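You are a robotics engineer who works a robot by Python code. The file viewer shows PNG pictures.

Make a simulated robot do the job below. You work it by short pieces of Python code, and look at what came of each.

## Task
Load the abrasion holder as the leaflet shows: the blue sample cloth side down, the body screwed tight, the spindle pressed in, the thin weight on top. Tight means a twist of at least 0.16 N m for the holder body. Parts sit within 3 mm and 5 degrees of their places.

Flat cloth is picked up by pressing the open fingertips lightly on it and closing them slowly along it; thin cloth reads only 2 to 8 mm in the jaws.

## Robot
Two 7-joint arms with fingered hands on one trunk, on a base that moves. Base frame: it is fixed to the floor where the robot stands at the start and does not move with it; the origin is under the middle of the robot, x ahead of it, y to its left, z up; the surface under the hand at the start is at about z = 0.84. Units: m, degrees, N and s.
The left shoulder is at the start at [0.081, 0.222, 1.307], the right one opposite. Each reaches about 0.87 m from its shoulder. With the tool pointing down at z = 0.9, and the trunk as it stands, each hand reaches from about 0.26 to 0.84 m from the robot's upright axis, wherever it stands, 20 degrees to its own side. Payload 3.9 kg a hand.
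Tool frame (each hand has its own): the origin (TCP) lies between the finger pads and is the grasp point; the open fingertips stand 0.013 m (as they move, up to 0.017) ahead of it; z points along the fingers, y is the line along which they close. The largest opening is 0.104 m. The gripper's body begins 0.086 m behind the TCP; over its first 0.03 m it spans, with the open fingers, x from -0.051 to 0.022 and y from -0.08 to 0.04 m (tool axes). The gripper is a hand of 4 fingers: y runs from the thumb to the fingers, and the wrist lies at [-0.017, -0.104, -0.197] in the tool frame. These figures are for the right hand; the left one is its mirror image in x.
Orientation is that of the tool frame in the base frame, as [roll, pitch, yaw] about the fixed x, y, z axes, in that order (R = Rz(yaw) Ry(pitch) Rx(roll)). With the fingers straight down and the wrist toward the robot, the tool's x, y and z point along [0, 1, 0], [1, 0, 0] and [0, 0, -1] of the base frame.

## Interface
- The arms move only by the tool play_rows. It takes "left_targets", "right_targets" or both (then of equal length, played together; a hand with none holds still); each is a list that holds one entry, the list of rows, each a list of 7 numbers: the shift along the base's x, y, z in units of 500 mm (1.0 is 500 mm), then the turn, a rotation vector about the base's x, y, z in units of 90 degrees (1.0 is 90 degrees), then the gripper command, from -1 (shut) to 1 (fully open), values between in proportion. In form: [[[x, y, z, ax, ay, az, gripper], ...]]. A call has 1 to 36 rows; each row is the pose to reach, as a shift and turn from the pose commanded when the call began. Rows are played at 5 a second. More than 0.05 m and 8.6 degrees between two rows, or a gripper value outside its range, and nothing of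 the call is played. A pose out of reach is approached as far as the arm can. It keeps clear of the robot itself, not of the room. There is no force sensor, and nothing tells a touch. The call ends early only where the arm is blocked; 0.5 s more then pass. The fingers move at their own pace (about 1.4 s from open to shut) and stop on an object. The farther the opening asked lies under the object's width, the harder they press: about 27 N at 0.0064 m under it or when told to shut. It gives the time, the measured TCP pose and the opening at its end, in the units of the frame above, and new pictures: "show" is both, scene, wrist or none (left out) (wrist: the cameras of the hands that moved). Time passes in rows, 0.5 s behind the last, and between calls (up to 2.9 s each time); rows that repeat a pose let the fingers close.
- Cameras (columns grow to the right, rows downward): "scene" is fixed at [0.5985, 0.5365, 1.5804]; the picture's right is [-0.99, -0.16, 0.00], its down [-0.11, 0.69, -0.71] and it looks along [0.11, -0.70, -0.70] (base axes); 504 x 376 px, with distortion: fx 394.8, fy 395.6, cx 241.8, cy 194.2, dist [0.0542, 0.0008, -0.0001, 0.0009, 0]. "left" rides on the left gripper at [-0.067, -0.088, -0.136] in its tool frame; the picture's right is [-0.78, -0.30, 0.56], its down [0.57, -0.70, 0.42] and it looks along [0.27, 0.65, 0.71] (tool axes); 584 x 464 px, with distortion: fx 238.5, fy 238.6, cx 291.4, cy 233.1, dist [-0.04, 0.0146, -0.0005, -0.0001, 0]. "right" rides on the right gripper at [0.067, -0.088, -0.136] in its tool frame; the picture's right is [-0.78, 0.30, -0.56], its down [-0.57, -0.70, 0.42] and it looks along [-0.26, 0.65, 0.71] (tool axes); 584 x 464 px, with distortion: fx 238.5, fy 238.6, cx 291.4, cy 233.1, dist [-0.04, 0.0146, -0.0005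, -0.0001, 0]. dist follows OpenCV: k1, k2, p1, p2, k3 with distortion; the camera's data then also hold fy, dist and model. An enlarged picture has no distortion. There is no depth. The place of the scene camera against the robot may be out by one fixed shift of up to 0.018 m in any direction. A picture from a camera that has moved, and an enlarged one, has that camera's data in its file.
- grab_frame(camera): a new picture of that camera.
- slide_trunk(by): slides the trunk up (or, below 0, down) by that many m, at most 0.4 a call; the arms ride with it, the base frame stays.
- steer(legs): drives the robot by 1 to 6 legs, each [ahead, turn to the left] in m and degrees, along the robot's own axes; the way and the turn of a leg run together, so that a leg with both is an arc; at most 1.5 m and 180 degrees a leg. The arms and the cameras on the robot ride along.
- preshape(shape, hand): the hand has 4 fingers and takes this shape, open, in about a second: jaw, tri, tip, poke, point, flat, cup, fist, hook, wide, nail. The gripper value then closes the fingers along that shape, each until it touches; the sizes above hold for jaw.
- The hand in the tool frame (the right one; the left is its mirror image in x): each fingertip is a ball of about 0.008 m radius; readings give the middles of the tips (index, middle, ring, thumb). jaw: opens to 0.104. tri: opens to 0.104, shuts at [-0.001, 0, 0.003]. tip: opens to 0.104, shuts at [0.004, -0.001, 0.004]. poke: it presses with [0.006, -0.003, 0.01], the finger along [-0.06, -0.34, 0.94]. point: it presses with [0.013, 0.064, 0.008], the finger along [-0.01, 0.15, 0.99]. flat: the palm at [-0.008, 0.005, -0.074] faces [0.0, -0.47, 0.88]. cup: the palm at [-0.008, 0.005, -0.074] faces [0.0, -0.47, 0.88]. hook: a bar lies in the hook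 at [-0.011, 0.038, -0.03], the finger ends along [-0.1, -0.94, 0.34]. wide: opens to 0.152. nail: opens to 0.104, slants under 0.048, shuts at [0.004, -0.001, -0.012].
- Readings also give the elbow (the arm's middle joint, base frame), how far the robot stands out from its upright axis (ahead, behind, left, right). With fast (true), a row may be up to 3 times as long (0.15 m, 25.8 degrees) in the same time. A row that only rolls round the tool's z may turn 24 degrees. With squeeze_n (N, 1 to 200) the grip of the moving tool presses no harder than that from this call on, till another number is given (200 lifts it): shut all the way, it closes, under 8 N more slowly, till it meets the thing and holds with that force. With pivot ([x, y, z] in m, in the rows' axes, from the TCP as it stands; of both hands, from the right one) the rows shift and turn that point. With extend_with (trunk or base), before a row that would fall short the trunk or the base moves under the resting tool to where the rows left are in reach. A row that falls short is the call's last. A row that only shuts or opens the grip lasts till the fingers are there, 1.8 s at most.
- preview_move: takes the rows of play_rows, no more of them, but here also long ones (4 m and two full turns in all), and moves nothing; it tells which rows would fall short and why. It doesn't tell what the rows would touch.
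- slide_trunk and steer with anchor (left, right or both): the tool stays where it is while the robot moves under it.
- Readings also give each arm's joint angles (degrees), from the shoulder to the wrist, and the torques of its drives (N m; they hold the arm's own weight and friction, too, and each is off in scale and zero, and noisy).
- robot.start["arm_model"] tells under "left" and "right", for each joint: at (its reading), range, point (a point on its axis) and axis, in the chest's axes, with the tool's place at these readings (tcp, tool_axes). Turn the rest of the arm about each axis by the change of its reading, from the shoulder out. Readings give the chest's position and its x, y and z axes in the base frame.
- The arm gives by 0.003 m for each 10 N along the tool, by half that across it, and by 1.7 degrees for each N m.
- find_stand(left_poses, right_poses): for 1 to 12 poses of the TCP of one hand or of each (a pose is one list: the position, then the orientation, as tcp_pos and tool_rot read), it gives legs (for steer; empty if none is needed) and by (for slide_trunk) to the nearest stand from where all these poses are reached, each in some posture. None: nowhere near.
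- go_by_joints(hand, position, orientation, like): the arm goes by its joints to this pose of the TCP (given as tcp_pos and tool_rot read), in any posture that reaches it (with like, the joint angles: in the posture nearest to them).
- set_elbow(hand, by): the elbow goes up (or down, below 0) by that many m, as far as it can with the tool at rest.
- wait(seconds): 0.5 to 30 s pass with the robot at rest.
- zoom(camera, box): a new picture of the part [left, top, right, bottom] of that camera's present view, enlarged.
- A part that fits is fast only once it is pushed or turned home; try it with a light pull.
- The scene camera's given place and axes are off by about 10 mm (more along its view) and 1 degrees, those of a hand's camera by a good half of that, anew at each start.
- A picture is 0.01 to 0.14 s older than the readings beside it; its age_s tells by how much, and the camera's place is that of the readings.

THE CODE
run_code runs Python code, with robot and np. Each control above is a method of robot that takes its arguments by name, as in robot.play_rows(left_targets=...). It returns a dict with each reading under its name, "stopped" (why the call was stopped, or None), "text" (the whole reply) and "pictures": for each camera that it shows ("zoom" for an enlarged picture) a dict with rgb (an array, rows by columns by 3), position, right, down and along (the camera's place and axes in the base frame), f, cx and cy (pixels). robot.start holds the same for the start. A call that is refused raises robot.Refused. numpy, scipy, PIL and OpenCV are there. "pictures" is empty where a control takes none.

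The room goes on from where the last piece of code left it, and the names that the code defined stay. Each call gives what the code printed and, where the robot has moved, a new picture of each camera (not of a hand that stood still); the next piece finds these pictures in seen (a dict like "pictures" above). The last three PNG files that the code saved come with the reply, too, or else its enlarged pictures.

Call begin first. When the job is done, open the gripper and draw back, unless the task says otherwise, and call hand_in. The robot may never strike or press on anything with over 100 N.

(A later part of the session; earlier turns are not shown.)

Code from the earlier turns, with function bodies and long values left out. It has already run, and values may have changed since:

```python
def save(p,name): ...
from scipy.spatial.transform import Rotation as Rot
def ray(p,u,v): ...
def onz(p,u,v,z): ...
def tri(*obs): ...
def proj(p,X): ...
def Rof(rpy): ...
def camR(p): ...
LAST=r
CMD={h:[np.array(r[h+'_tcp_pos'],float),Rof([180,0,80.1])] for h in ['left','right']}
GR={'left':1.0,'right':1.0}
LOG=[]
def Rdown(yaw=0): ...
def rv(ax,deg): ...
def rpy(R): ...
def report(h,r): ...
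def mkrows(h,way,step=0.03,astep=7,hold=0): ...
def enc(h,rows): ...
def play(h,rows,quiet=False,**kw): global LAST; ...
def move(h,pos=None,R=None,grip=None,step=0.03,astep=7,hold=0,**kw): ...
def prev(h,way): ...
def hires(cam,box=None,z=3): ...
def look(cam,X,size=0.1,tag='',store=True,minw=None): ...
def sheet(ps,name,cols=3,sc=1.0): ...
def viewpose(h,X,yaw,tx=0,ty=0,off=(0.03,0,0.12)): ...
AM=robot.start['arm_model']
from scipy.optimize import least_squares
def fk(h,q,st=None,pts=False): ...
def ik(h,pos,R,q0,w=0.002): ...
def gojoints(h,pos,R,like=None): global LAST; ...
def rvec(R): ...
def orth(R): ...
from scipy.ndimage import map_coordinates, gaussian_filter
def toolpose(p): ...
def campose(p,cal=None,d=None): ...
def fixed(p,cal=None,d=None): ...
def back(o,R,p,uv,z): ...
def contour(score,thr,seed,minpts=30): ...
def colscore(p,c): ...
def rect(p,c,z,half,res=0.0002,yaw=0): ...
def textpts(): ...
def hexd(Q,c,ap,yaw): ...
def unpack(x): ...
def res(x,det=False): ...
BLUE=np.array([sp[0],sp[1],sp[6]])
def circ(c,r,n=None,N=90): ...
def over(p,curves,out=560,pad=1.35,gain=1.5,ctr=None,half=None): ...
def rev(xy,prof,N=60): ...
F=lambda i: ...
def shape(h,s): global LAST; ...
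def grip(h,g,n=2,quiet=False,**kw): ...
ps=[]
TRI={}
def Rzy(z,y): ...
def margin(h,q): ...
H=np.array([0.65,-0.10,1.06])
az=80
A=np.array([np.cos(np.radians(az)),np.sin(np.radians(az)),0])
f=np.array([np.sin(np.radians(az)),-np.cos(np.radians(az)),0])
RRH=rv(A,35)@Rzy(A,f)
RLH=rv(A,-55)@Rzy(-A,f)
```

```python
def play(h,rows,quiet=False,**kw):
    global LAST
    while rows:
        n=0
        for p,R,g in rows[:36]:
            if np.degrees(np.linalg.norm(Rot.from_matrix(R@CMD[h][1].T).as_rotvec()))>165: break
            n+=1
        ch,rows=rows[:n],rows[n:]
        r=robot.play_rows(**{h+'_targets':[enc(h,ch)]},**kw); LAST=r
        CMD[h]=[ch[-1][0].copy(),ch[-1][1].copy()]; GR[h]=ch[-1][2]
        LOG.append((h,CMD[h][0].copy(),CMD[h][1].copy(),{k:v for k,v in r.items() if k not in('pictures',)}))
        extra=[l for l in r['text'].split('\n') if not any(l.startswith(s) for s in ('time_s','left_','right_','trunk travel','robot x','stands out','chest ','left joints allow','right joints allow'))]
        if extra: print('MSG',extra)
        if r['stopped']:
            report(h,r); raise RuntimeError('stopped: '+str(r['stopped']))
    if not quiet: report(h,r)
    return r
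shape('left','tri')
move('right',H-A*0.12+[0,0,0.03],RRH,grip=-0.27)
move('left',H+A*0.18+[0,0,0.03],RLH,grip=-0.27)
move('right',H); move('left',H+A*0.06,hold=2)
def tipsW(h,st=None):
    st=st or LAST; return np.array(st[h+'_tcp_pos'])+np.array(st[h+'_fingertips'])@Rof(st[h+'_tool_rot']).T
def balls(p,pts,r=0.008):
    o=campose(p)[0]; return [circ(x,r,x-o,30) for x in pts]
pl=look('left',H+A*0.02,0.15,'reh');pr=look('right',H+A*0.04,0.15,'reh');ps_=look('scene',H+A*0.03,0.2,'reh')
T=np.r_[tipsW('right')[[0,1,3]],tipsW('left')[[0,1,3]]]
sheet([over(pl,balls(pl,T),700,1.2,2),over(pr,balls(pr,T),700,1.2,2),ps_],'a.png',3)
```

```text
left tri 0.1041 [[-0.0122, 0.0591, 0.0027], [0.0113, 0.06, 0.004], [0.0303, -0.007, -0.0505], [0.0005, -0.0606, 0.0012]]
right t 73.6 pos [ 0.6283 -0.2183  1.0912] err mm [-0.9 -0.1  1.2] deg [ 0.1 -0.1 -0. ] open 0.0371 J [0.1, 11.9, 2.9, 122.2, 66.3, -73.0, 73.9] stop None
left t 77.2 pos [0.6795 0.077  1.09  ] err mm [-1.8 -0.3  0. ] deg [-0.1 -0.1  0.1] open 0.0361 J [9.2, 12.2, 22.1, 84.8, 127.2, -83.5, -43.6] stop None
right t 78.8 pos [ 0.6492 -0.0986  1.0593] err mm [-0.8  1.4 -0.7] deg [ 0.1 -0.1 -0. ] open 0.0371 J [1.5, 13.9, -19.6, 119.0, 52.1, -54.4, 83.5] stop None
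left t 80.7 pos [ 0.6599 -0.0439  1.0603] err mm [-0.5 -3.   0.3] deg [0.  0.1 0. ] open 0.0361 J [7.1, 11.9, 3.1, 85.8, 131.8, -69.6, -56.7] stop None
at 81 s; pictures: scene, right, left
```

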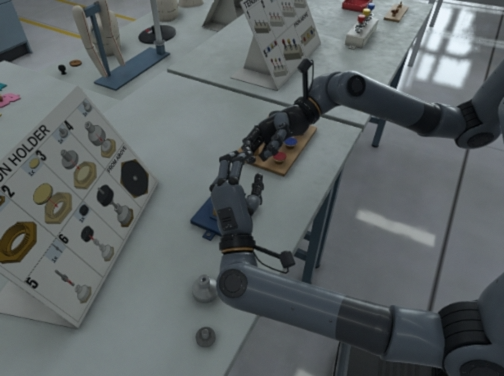

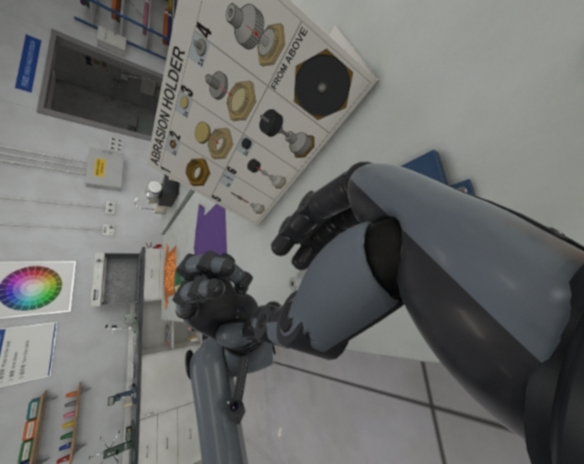

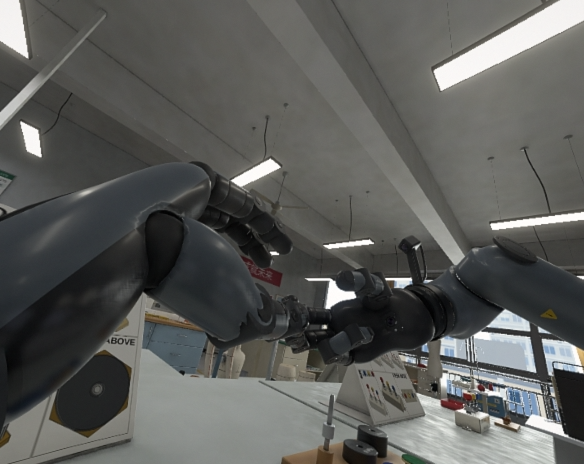

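View /workdir/runs/start0/a.png

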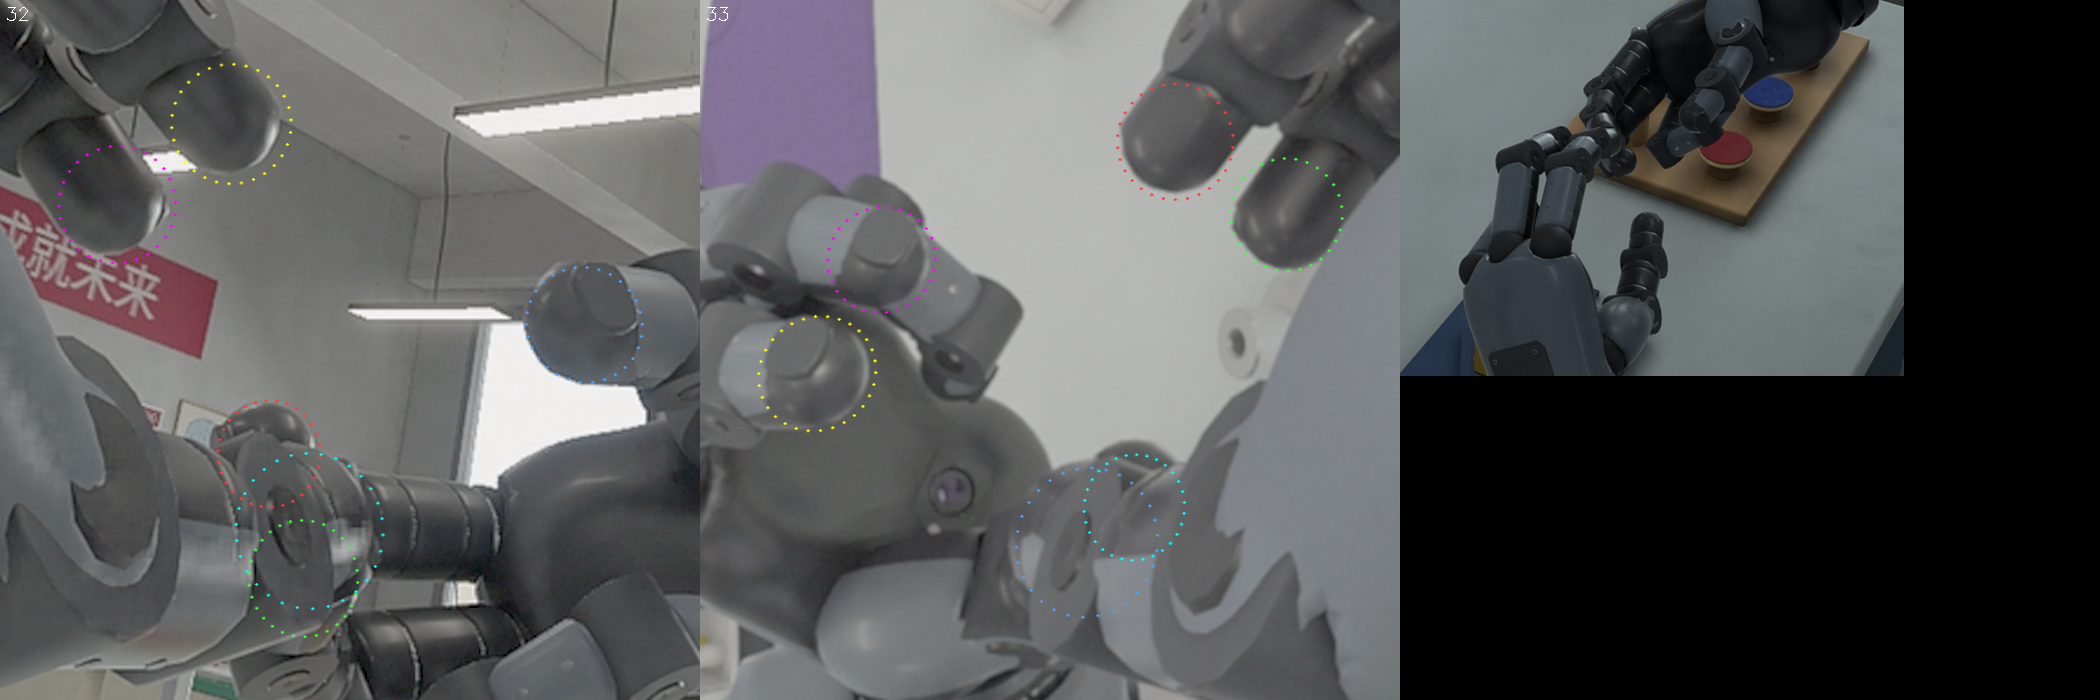

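```python
def meas(h):
    g=dict(robot.grab_frame(camera=h)['pictures'][h]); g['cam']=h; g['tcp']=np.array(LAST[h+'_tcp_pos']); g['rot']=Rof(LAST[h+'_tool_rot']); g['state']=LAST
    return toolpose(g)
def settle(h,pos,R=None,tol=0.0006,n=3,gain=0.9,verbose=True):
    R=CMD[h][1] if R is None else R
    for i in range(n+1):
        p,Rm=meas(h); e=np.array(pos)-p; a=rvec(R@Rm.T)
        if verbose: print('  settle',h,np.round(e*1e3,2),np.round(np.degrees(a),2))
        if (np.linalg.norm(e)<tol and np.degrees(np.linalg.norm(a))<0.35) or i==n: break
        move(h,CMD[h][0]+gain*e,Rot.from_rotvec(a*gain).as_matrix()@CMD[h][1],hold=1,quiet=True)
    return p,Rm
move('left',H+A*0.20+[0,0,0.02],grip=0.2)
move('right',H-A*0.10+[0,0,0.02],grip=0.05)
RP=Rdown(32); OFFR=np.array([-0.0008,0.001,0.0035])
DISC=np.array([BLUE[0],BLUE[1],0.8693])
TP=DISC-RP@OFFR
move('right',[TP[0],TP[1],1.04],RP)
move('right',TP+[0,0,0.035],hold=1)
settle('right',TP+[0,0,0.035],RP)
p=look('right',BLUE,0.11,'pick')
sheet([over(p,rev(BLUE,[(0.019,0.8713)])+balls(p,tipsW('right')[[0,1,3]]),700,1.2,1.5),look('scene',BLUE+[0,0,0.03],0.2)],'a.png',2)
print(LAST['right_fingertips'])
```

```text
left t 82.3 pos [0.6856 0.0974 1.0819] err mm [0.9 0.4 1.9] deg [ 0.2 -0.  -0. ] open 0.0638 J [8.8, 22.5, 14.9, 79.0, 138.7, -81.3, -49.7] stop None
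right t 83.6 pos [ 0.6348 -0.1968  1.0802] err mm [2.2 1.7 0.2] deg [-0.  -0.1 -0. ] open 0.0525 J [-0.5, 22.6, -5.6, 121.6, 69.3, -60.7, 77.6] stop None
right t 87.4 pos [ 0.5904 -0.3916  1.0387] err mm [-1.1 -0.4 -1.3] deg [-0.1 -0.1 -0.1] open 0.0525 J [6.5, 55.4, -3.9, 120.9, 67.9, -73.1, -10.8] stop None
right t 88.9 pos [ 0.5905 -0.3912  0.907 ] err mm [-1.   0.  -0.8] deg [-0.   0.  -0.1] open 0.0525 J [2.2, 48.4, -14.2, 109.7, 59.3, -59.6, -19.9] stop None
  settle right [1.21 0.   0.67] [-0.04 -0.02  0.11]
  settle right [-0.61  1.33 -0.53] [ 0.02 -0.06  0.14]
  settle right [ 0.38 -0.56  0.13] [ 0.   -0.09 -0.29]
  settle right [-0.15 -1.08 -0.01] [-0.04 -0.11  0.17]
[[0.0104, 0.0354, 0.0045], [-0.0104, 0.0355, 0.0037], [-0.03, -0.0065, -0.054], [-0.0001, -0.0357, 0.0032]]
at 91 s; pictures: scene, right, left, a.png
```

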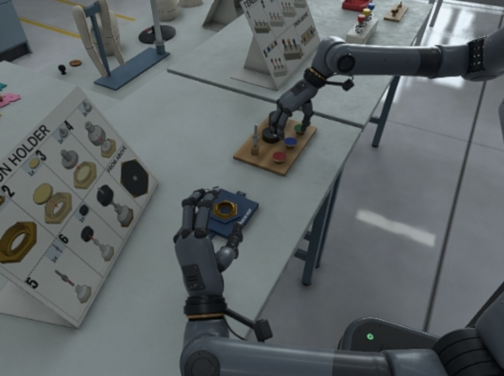

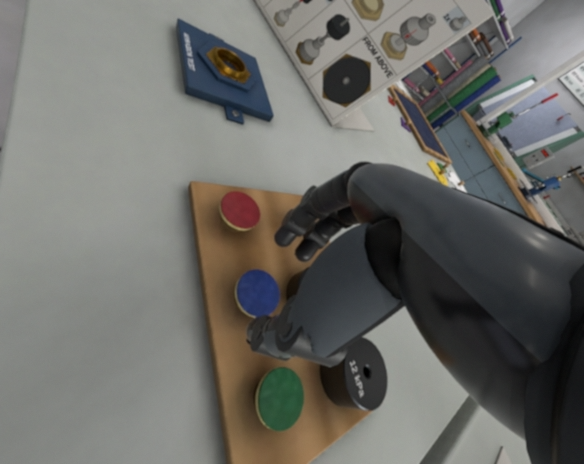

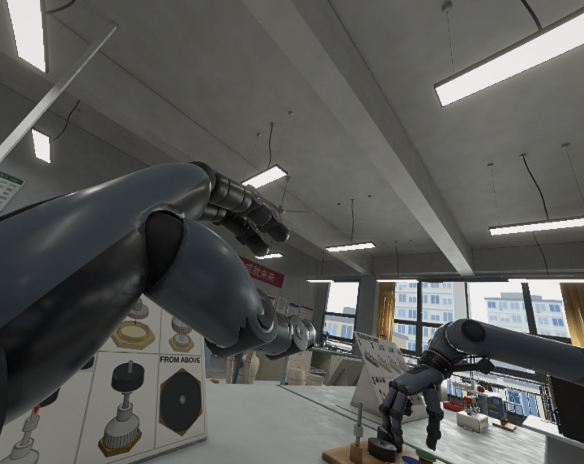

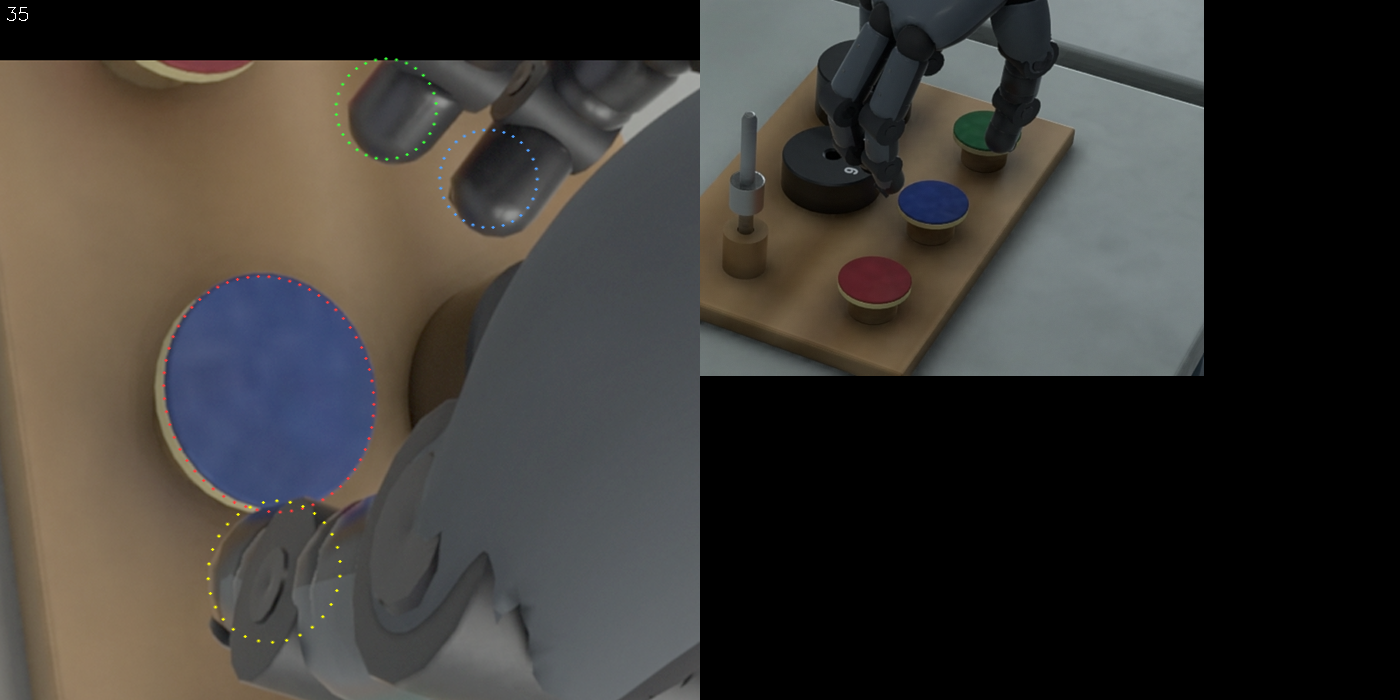

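```python
def tipsF(p,h=None):
    t,R=p['tp'] if 'tp' in p else toolpose(p); return t+np.array(p['state'][p['cam']+'_fingertips'])@R.T
move('right',TP+[0,0,0.0003],RP,step=0.01,hold=2)
pm,Rm=meas('right'); print(pm-TP, Rm.T@(DISC-pm))
p=look('right',BLUE,0.10,'pick')
sheet([over(p,rev(BLUE,[(0.019,0.8713)])+balls(p,tipsF(p)[[0,1,3]]),700,1.2,1.5),look('scene',BLUE+[0,0,0.02],0.13),look('left',BLUE,0.13)],'a.png',3,0.9)
print(tipsF(p))
```

```text
right t 92.0 pos [ 0.5922 -0.3904  0.8731] err mm [0.7 0.8 0. ] deg [-0.1  0.1 -0.1] open 0.0525 J [2.3, 46.3, -16.9, 105.4, 57.9, -56.2, -22.4] stop None
[-0.0003  0.001   0.0001] [-0.0018  0.0007  0.0036]
[[ 0.6158 -0.3627  0.8684]
 [ 0.6268 -0.3803  0.8692]
 [ 0.6017 -0.4191  0.9269]
 [ 0.561  -0.4091  0.8698]]
at 92 s; pictures: scene, right, a.png
```

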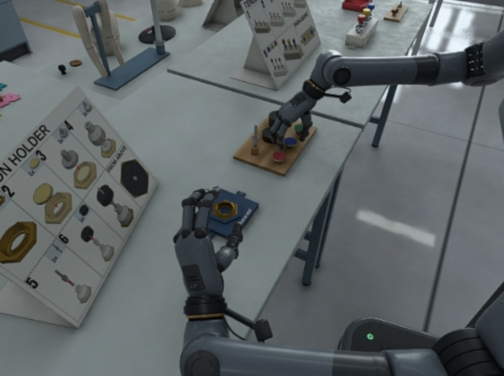

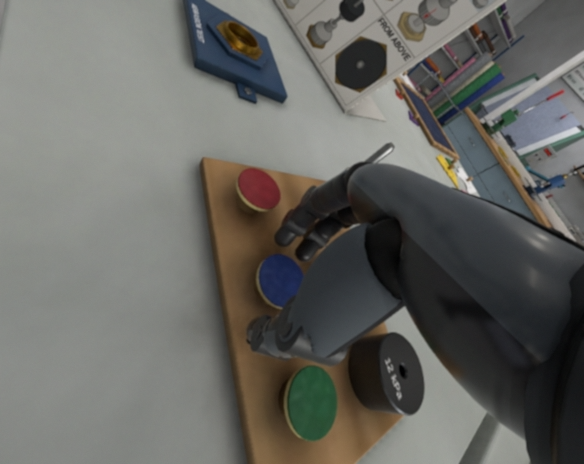

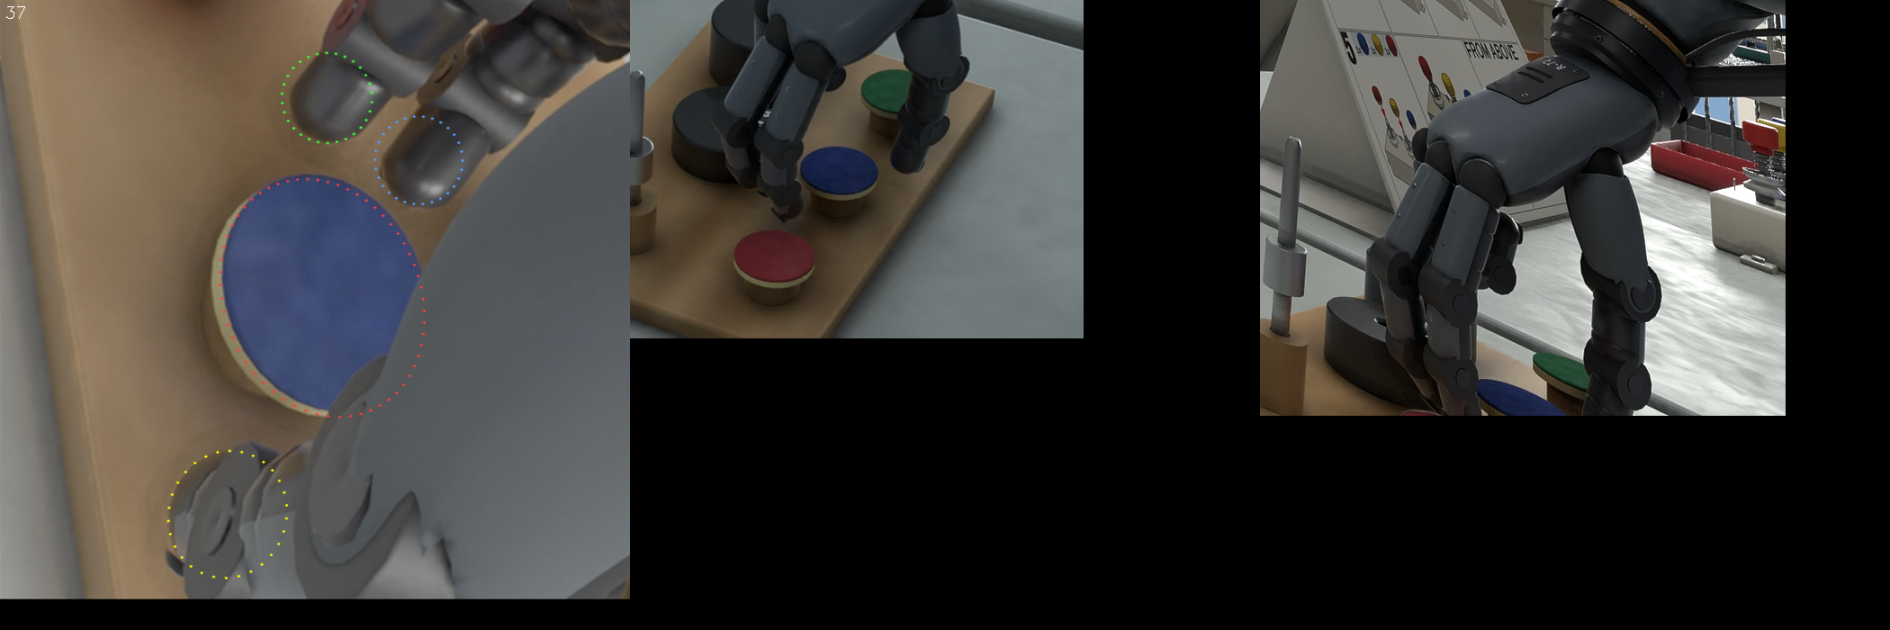

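```python
r=grip('right',-1,3,squeeze_n=5)
r=grip('right',-1,3)
p=look('right',BLUE,0.10,'pick')
sheet([over(p,rev(BLUE,[(0.019,0.8713)])+balls(p,tipsF(p)[[0,1,3]]),600,1.2,1.5),look('scene',BLUE+[0,0,0.01],0.1)],'a.png',3)
print(tipsF(p)); report('right',r)
```

```text
right g -1 open 0.0317 [[0.0088, 0.0227, 0.0042], [-0.0109, 0.0228, 0.0044], [-0.03, -0.007, -0.0608], [-0.0001, -0.0251, 0.0027]]
right g -1 open 0.0316 [[0.0088, 0.0227, 0.0042], [-0.0109, 0.0228, 0.0044], [-0.0299, -0.0054, -0.0633], [-0.0001, -0.0251, 0.0027]]
[[ 0.6061 -0.3708  0.8688]
 [ 0.6165 -0.3875  0.8686]
 [ 0.6027 -0.4186  0.9363]
 [ 0.5702 -0.4036  0.8704]]
right t 94.9 pos [ 0.5923 -0.3906  0.8731] err mm [0.8 0.6 0. ] deg [-0.1  0.1 -0.2] open 0.0316 J [2.3, 46.3, -16.8, 105.4, 57.9, -56.2, -22.4] stop None
at 95 s; pictures: scene, right, a.png
```

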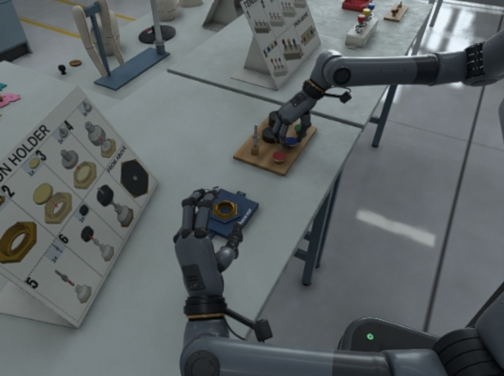

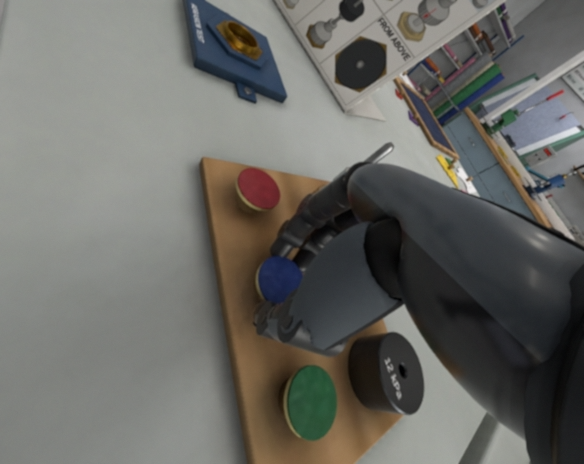

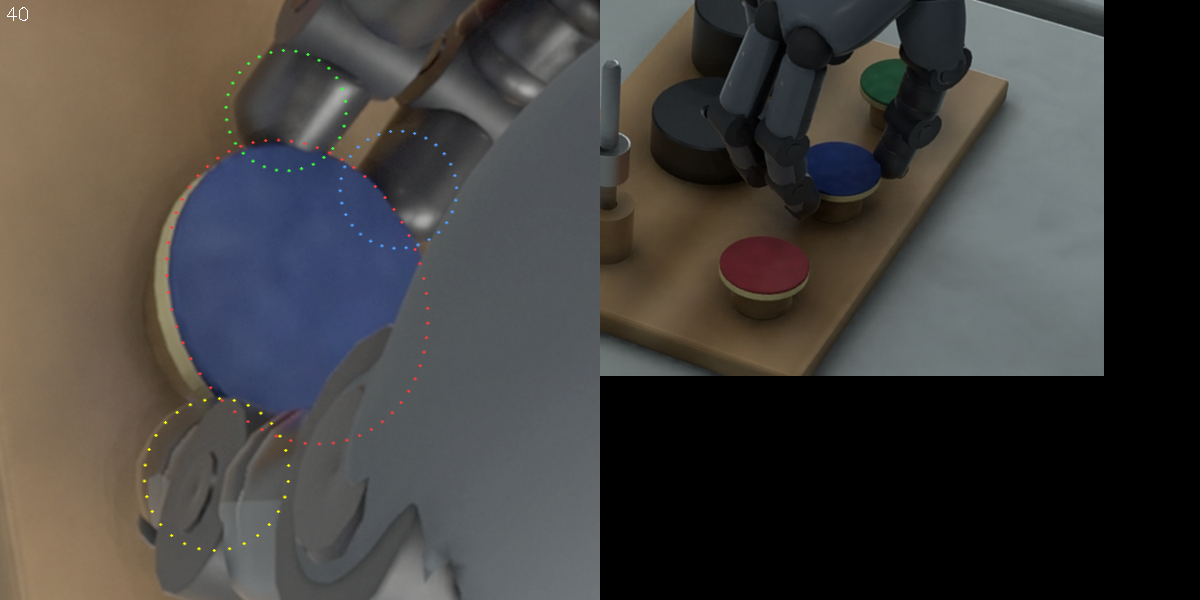

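```python
move('right',TP+[0,0,0.03],step=0.006,hold=1)
X=CMD['right'][0]+CMD['right'][1]@OFFR
p=look('right',X,0.10,'held');t,Rm=toolpose(p)
sheet([over(p,[circ(t+Rm@np.array([-0.001,0,0.0016]),0.019,Rm[:,2])]+balls(p,tipsF(p)[[0,1,3]]),600,1.2,1.5),look('scene',X,0.1),look('left',X,0.1)],'a.png',3)
print(LAST['right_fingertips'])
```

```text
right t 96.3 pos [ 0.5921 -0.3913  0.9014] err mm [ 0.6 -0.1 -1.4] deg [-0.1  0.1 -0.2] open 0.0316 J [2.2, 48.2, -14.9, 109.1, 58.9, -58.9, -20.1] stop None
[[0.0088, 0.0227, 0.0042], [-0.0109, 0.0228, 0.0044], [-0.0299, -0.0054, -0.0633], [-0.0001, -0.0251, 0.0027]]
at 96 s; pictures: scene, right, a.png
```

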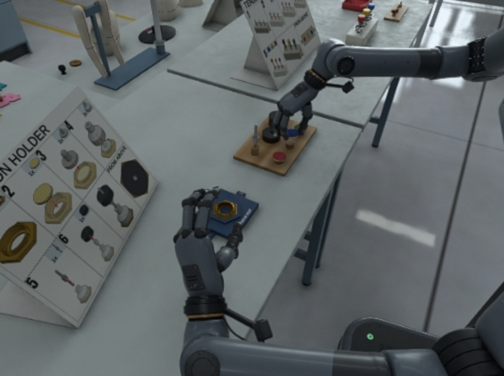

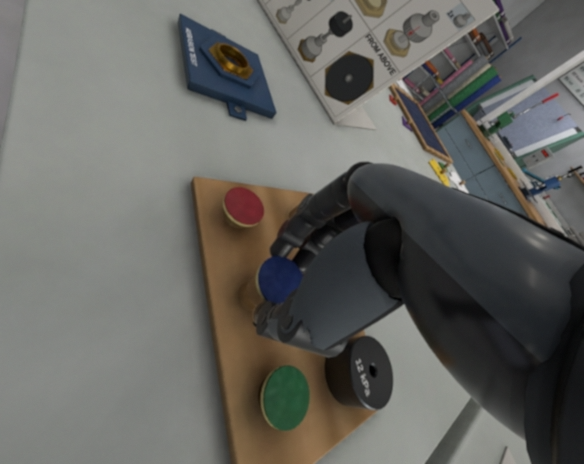

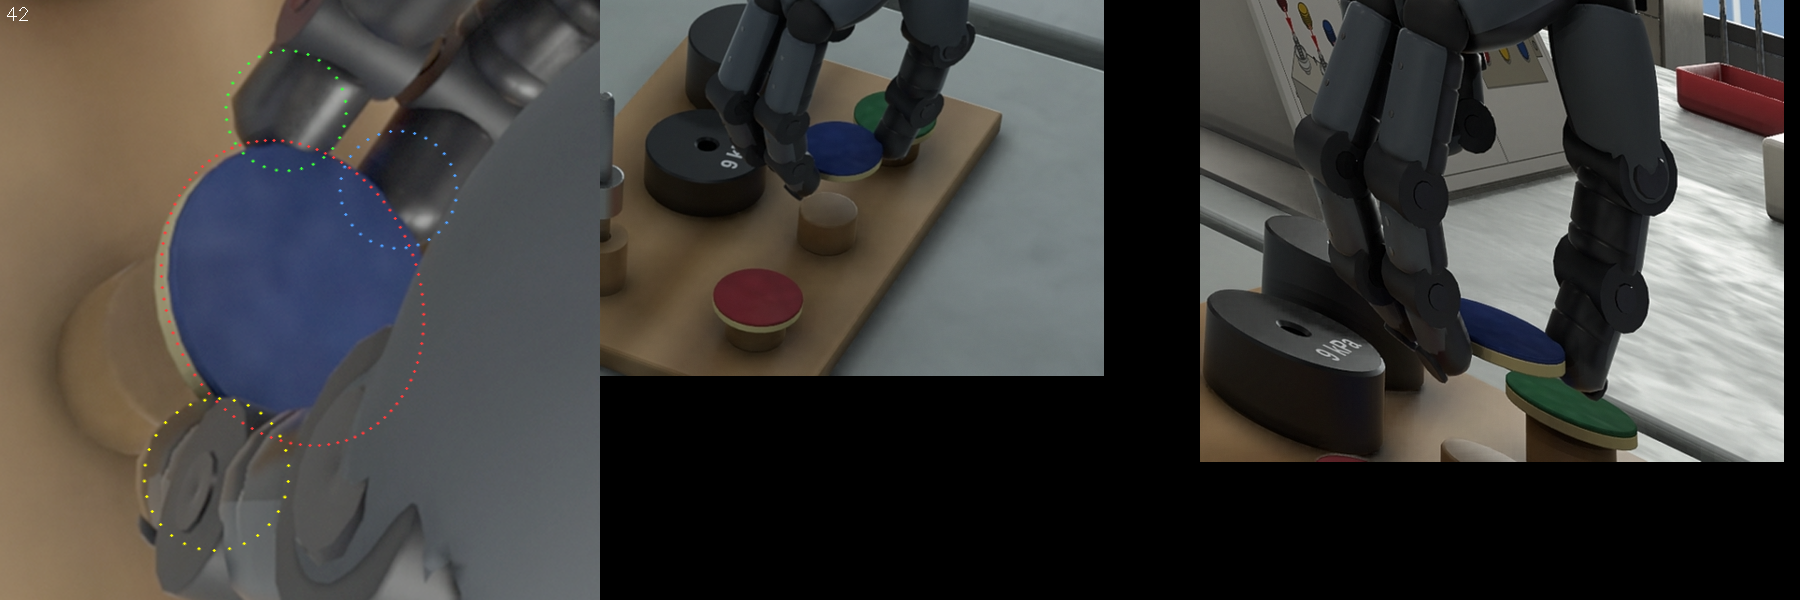

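```python
move('right',[TP[0],TP[1],1.06],step=0.02)
move('right',H-A*0.10+[0,0,0.01],RRH,step=0.02,astep=5)
move('right',H,step=0.02,hold=1)
move('left',H+A*0.04,RLH,grip=0.1,step=0.02,hold=2)
X=H+RRH@OFFR
pr=look('right',X,0.10,'ho');pl=look('left',X,0.10,'ho');t,Rm=toolpose(pr)
DR=np.array([-0.0018,0.0003,0.0036])
cv=[circ(t+Rm@(DR+[0,0,-0.002]),0.019,Rm[:,2]),circ(t+Rm@(DR+[0,0,0.002]),0.019,Rm[:,2])]
sheet([over(pr,cv,600,1.9,1.5),over(pl,cv,600,1.9,1.8),look('scene',X,0.12)],'a.png',3)
print(LAST['right_fingertips'],LAST['left_fingertips'])
```

```text
right t 98.4 pos [ 0.5907 -0.3923  1.0595] err mm [-0.8 -1.1 -0.5] deg [-0.1  0.1 -0.2] open 0.0316 J [7.9, 56.4, -2.2, 121.6, 69.8, -75.3, -9.7] stop None
right t 103.4 pos [ 0.6334 -0.1986  1.0695] err mm [ 0.8 -0.1 -0.5] deg [ 0.1  0.2 -0.1] open 0.0322 J [-1.0, 23.5, -6.3, 120.7, 70.2, -59.3, 76.6] stop None
right t 105.2 pos [ 0.6503 -0.1004  1.0597] err mm [ 0.3 -0.4 -0.3] deg [ 0.1  0.1 -0.1] open 0.0323 J [2.0, 15.3, -20.1, 118.9, 52.7, -53.5, 84.5] stop None
left t 107.5 pos [ 0.657  -0.0627  1.0601] err mm [ 0.1 -2.1  0.1] deg [-0.  -0.1  0.1] open 0.057 J [7.3, 11.8, 0.3, 86.2, 132.6, -67.1, -58.3] stop None
[[0.0092, 0.0226, 0.0044], [-0.0107, 0.0241, 0.0046], [-0.0301, -0.006, -0.0605], [-0.0002, -0.0252, 0.0033]] [[-0.0103, 0.0353, 0.0043], [0.0112, 0.0365, 0.0034], [0.0302, -0.0066, -0.054], [-0.0001, -0.0369, 0.0027]]
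at 107 s; pictures: scene, right, left, a.png
```

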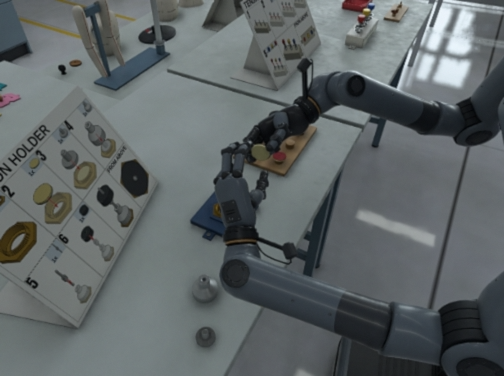

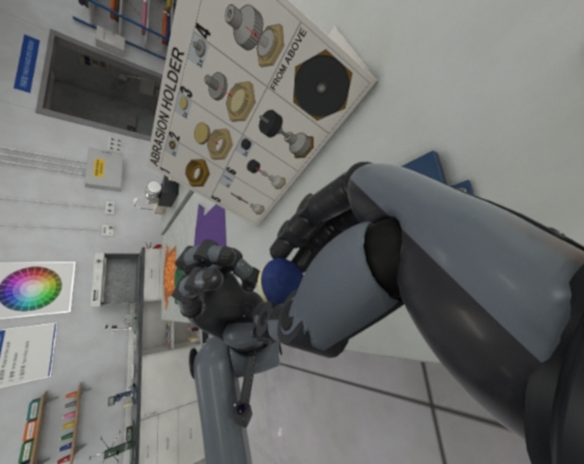

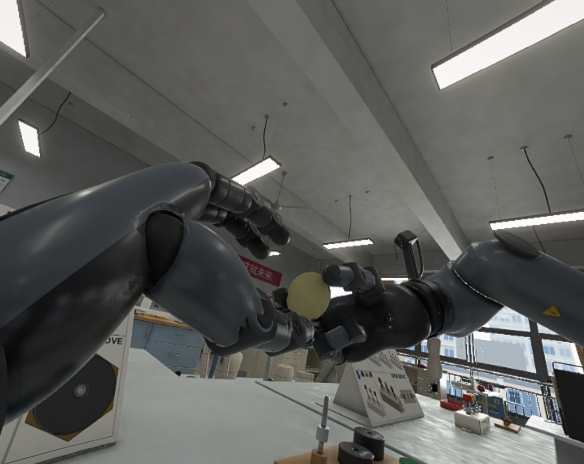

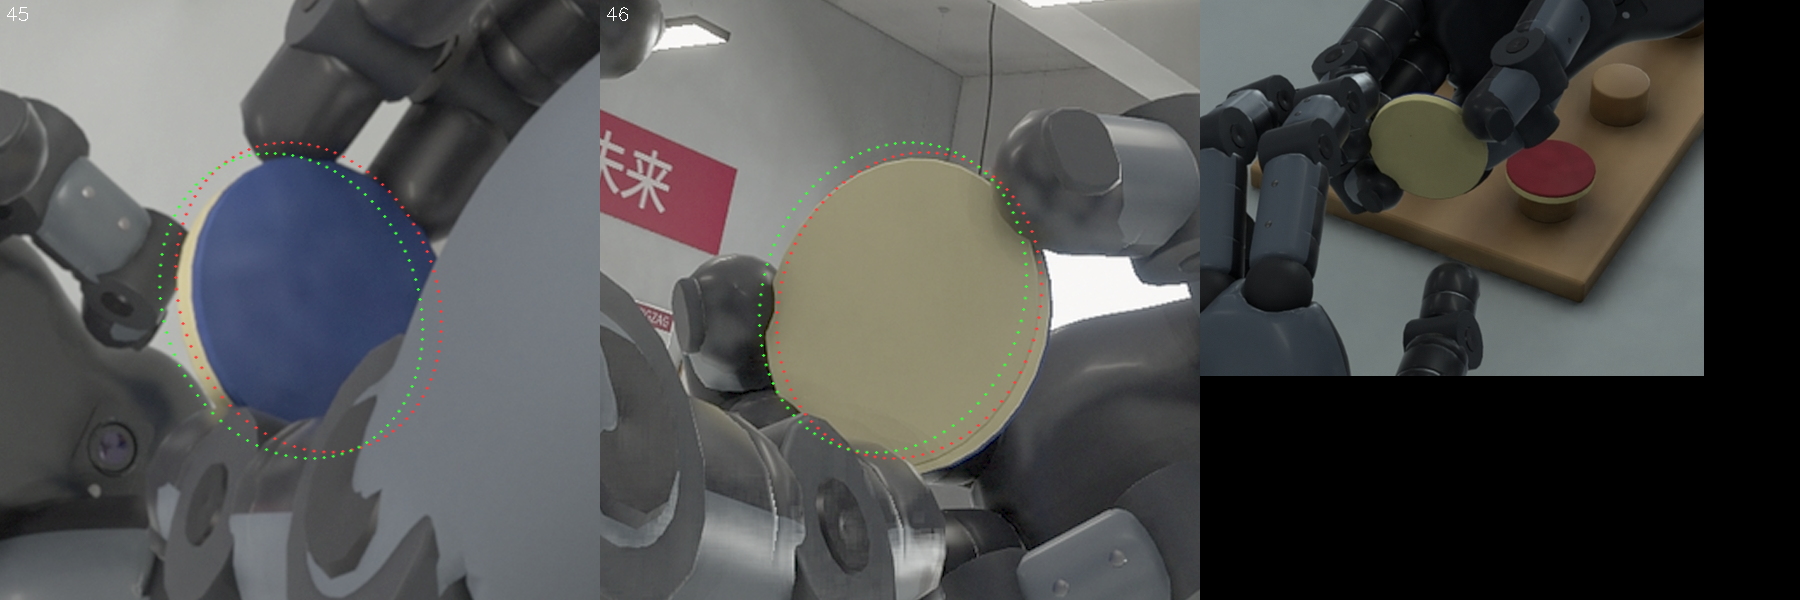

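```python
from scipy.spatial import ConvexHull
def hulld(pts,uv):
    E=ConvexHull(pts).equations; return (uv@E[:,:2].T+E[:,2]).max(1)
def axis_of(n0,a):
    n0=np.array(n0)/np.linalg.norm(n0);u=np.cross(n0,[1,0,0] if abs(n0[0])<0.9 else [0,1,0]);u/=np.linalg.norm(u);v=np.cross(n0,u)
    n=n0+a[0]*u+a[1]*v; return n/np.linalg.norm(n)
def disc_edges(p,c):
    im=gaussian_filter(p['rgb'].astype(float),(0.7,0.7,0));r,g,b=im[...,0],im[...,1],im[...,2];s=r+g+b+15
    seed=proj(fixed(p),c)[0]; sb=(b-r)/s; sy=(np.minimum(r,g*1.05)-b)/s
    i,j=int(seed[1]),int(seed[0])
    if sb[i,j]>sy[i,j]: return 'blue',contour(sb,0.55*np.median(sb[i-8:i+8,j-8:j+8]),seed)
    return 'foam',contour(sy,0.55*np.median(sy[i-8:i+8,j-8:j+8]),seed)
def fit_disc(ps,c0,n0,wn=1/0.08,wc=0,show=True):
    # n points from cloth to foam
    E=[(fixed(p),)+disc_edges(p,c0) for p in ps]
    def f(x,sig):
        c=c0+x[:3];n=axis_of(n0,x[3:]);out=[]
        for q,k,uv in E:
            za,zb=(-0.002,-0.001) if k=='blue' else (-0.001,0.002)
            pts=proj(q,np.r_[circ(c+za*n,0.019,n,120),circ(c+zb*n,0.019,n,120)])
            d=hulld(pts,uv[::4])*np.linalg.norm(c-q['position'])/q['f']/sig
            out.append(np.sign(d)*np.sqrt(np.where(d<0,np.log1p(d*d),3*np.log1p(d*d/3))))
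        return np.concatenate(out+[x[3:]*wn,x[:3]*wc])
    x=np.zeros(5)
    for sig in (0.001,0.0004,0.00015): x=least_squares(f,x,args=(sig,),x_scale=[1e-3]*3+[0.03]*2).x
    c=c0+x[:3];n=axis_of(n0,x[3:])
    if show:
        cv=[circ(c-0.002*n,0.019,n),circ(c+0.002*n,0.019,n)]
        sheet([over(p,cv,600,1.4,1.6) for p in ps],'fit.png',3)
    return c,n
c,n=fit_disc([pr,pl],t+Rm@DR,Rm[:,2])
tl,Rl=toolpose(pl)
print('in right tool',Rm.T@(c-t),Rm.T@n,'in left tool',Rl.T@(c-tl),Rl.T@n)
```

```text
in right tool [-0.0043  0.0002  0.0035] [ 0.0263 -0.0409  0.9988] in left tool [-0.0001 -0.0046  0.0346] [-0.0398  0.0294 -0.9988]
at 107 s; pictures: fit.png
```

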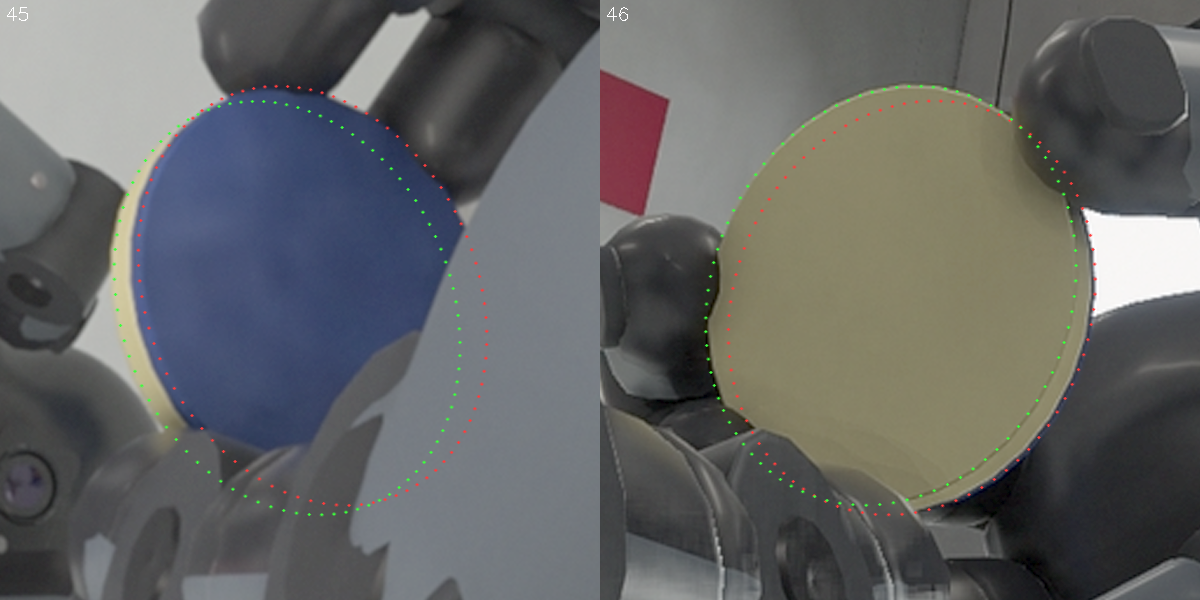

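```python
DL=np.array([0.001,0.0,0.0042])
Rt=Rzy(-n,RLH[:,1]); tt=c-Rt@DL
off=CMD['left'][0]-tl
move('left',tt+off*0.5-Rt[:,2]*0.015,Rt,step=0.02,quiet=True)
move('left',tt+off*0.5,Rt,step=0.01,hold=1)
pr=look('right',c,0.10,'ho');pl=look('left',c,0.10,'ho')
c,n=fit_disc([pr,pl],c,n); t,Rm=toolpose(pr); tl,Rl=toolpose(pl)
print('in right tool',Rm.T@(c-t),Rm.T@n,'in left tool',Rl.T@(c-tl),Rl.T@n)
print(LAST['right_fingertips'],LAST['left_fingertips'])
```

```text
left t 108.8 pos [ 0.6502 -0.0913  1.057 ] err mm [ 2.  -0.6 -0.3] deg [-0.  -0.1  0.1] open 0.057 J [6.6, 11.8, -3.8, 89.2, 130.6, -61.9, -59.9] stop None
in right tool [-0.0043  0.0003  0.0036] [ 0.0297 -0.0366  0.9989] in left tool [-0.0006 -0.0002  0.0045] [ 0.0065  0.0044 -1.    ]
[[0.0092, 0.0226, 0.0044], [-0.0107, 0.0241, 0.0046], [-0.0301, -0.006, -0.0605], [-0.0002, -0.0252, 0.0033]] [[-0.0103, 0.0353, 0.0043], [0.0112, 0.0365, 0.0034], [0.0302, -0.0066, -0.054], [-0.0001, -0.0369, 0.0027]]
at 109 s; pictures: scene, left, fit.png
```

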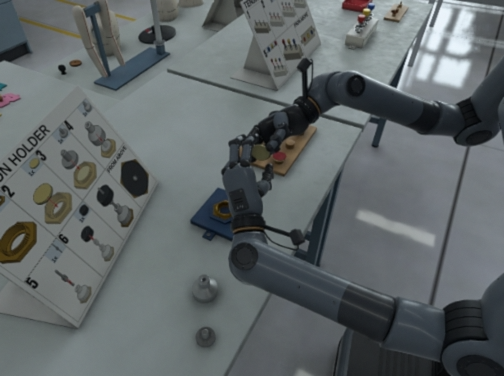

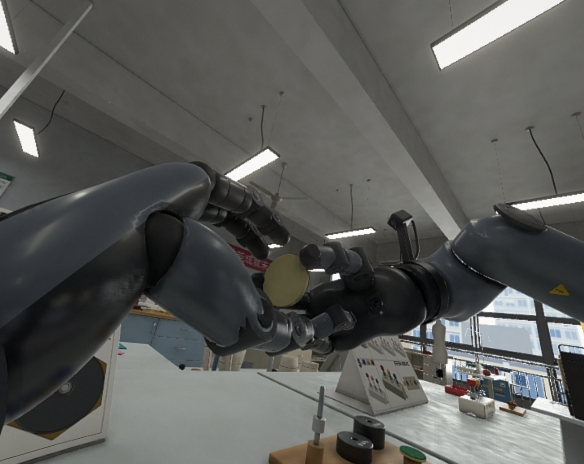

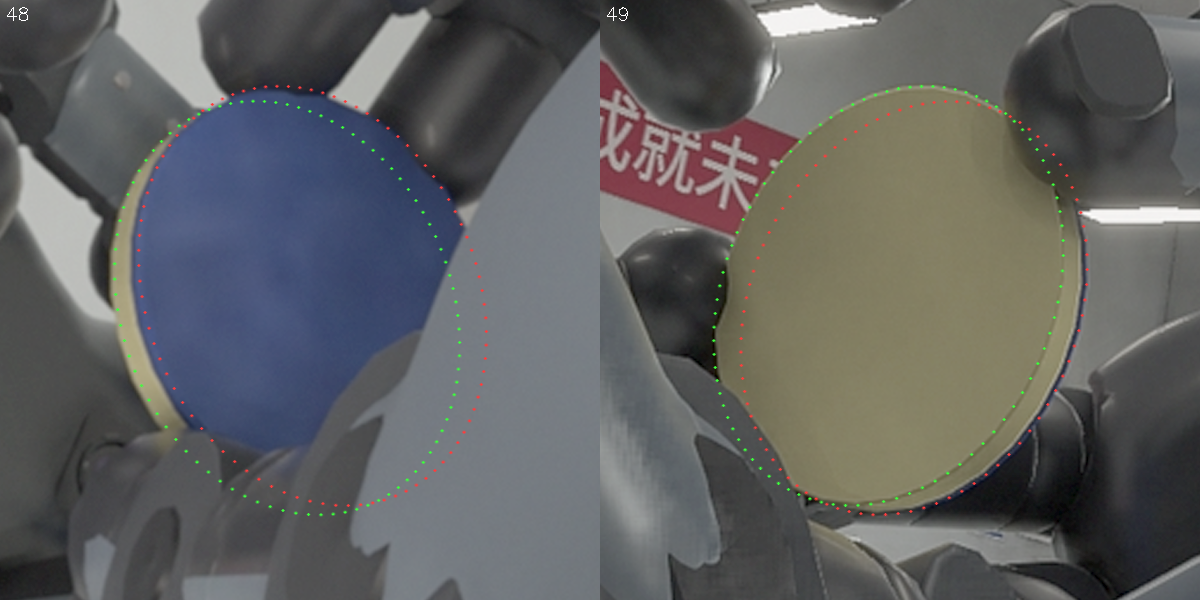

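```python
r=grip('left',-1,3,squeeze_n=5)
pr=look('right',c,0.10,'ho');pl=look('left',c,0.10,'ho')
c,n=fit_disc([pr,pl],c,n); t,Rm=toolpose(pr); tl,Rl=toolpose(pl)
print('in right tool',Rm.T@(c-t),Rm.T@n,'in left tool',Rl.T@(c-tl),Rl.T@n)
print(LAST['right_fingertips'],LAST['left_fingertips'])
```

```text
left g -1 open 0.0312 [[-0.0089, 0.0234, 0.0033], [0.0104, 0.0225, 0.0037], [0.0297, -0.0075, -0.0593], [-0.0003, -0.0248, 0.0031]]
in right tool [-0.004   0.0005  0.0041] [ 0.0175 -0.0211  0.9996] in left tool [-0.0001 -0.0004  0.0042] [ 0.0211 -0.0089 -0.9997]
[[0.0092, 0.0226, 0.0044], [-0.0107, 0.0241, 0.0046], [-0.0301, -0.006, -0.0605], [0.001, -0.025, 0.0027]] [[-0.0089, 0.0234, 0.0033], [0.0104, 0.0225, 0.0037], [0.0297, -0.0075, -0.0593], [-0.0003, -0.0248, 0.0031]]
at 111 s; pictures: scene, left, fit.png
```

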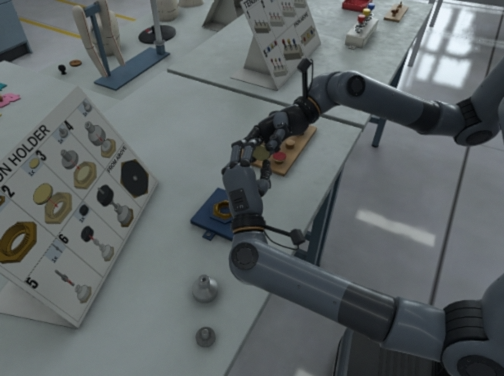

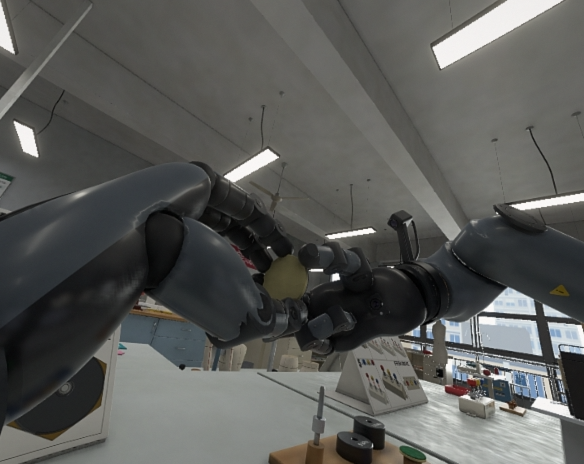

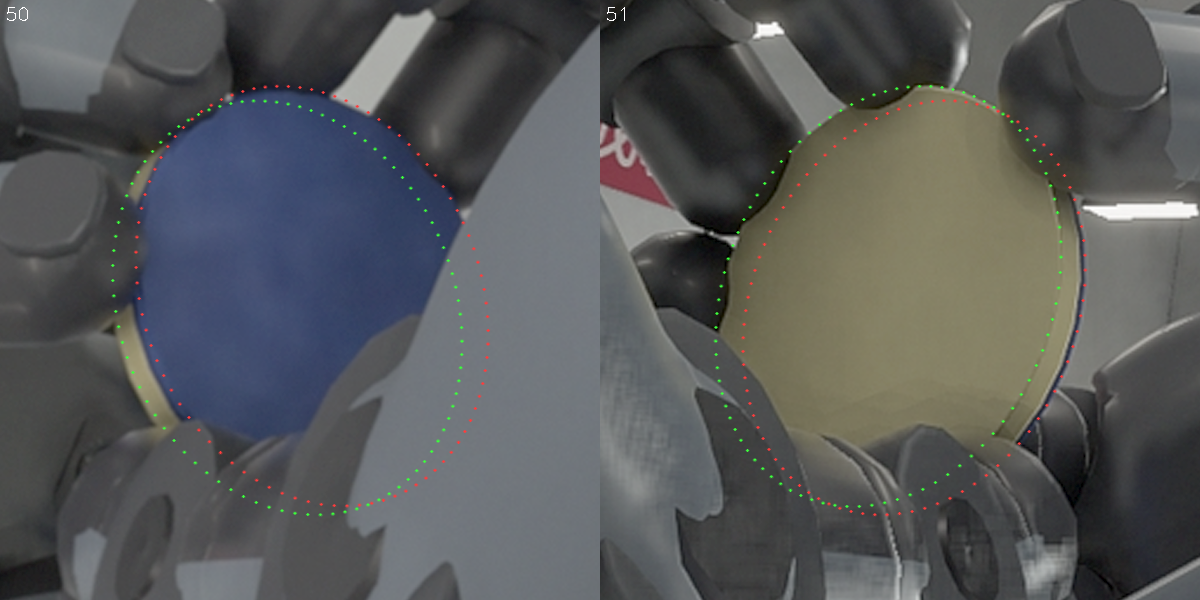

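```python
r=grip('right',0.1,2)
move('right',CMD['right'][0]-A*0.04,step=0.012,hold=1)
pr=look('right',c,0.10,'ho');pl=look('left',c,0.10,'ho')
c,n=fit_disc([pr,pl],c,n); t,Rm=toolpose(pr); tl,Rl=toolpose(pl)
print('in left tool',Rl.T@(c-tl),Rl.T@n)
print(LAST['left_opening'],LAST['left_fingertips'])
```

```text
right g 0.1 open 0.0573 [[0.0098, 0.0357, 0.0035], [-0.011, 0.0358, 0.0041], [-0.0299, -0.0078, -0.0539], [-0.0001, -0.0377, 0.0025]]
right t 113.5 pos [ 0.6429 -0.1407  1.0602] err mm [-0.2 -1.3  0.2] deg [ 0.1  0.1 -0.1] open 0.0574 J [0.4, 18.4, -14.6, 120.0, 59.7, -55.8, 80.7] stop None
in left tool [ 0.0001 -0.0014  0.0042] [ 0.0462 -0.0364 -0.9983]
0.031 [[-0.0089, 0.0234, 0.0033], [0.0104, 0.0225, 0.0037], [0.0296, -0.0056, -0.0629], [0.0003, -0.0257, 0.0026]]
at 114 s; pictures: scene, right, fit.png
```

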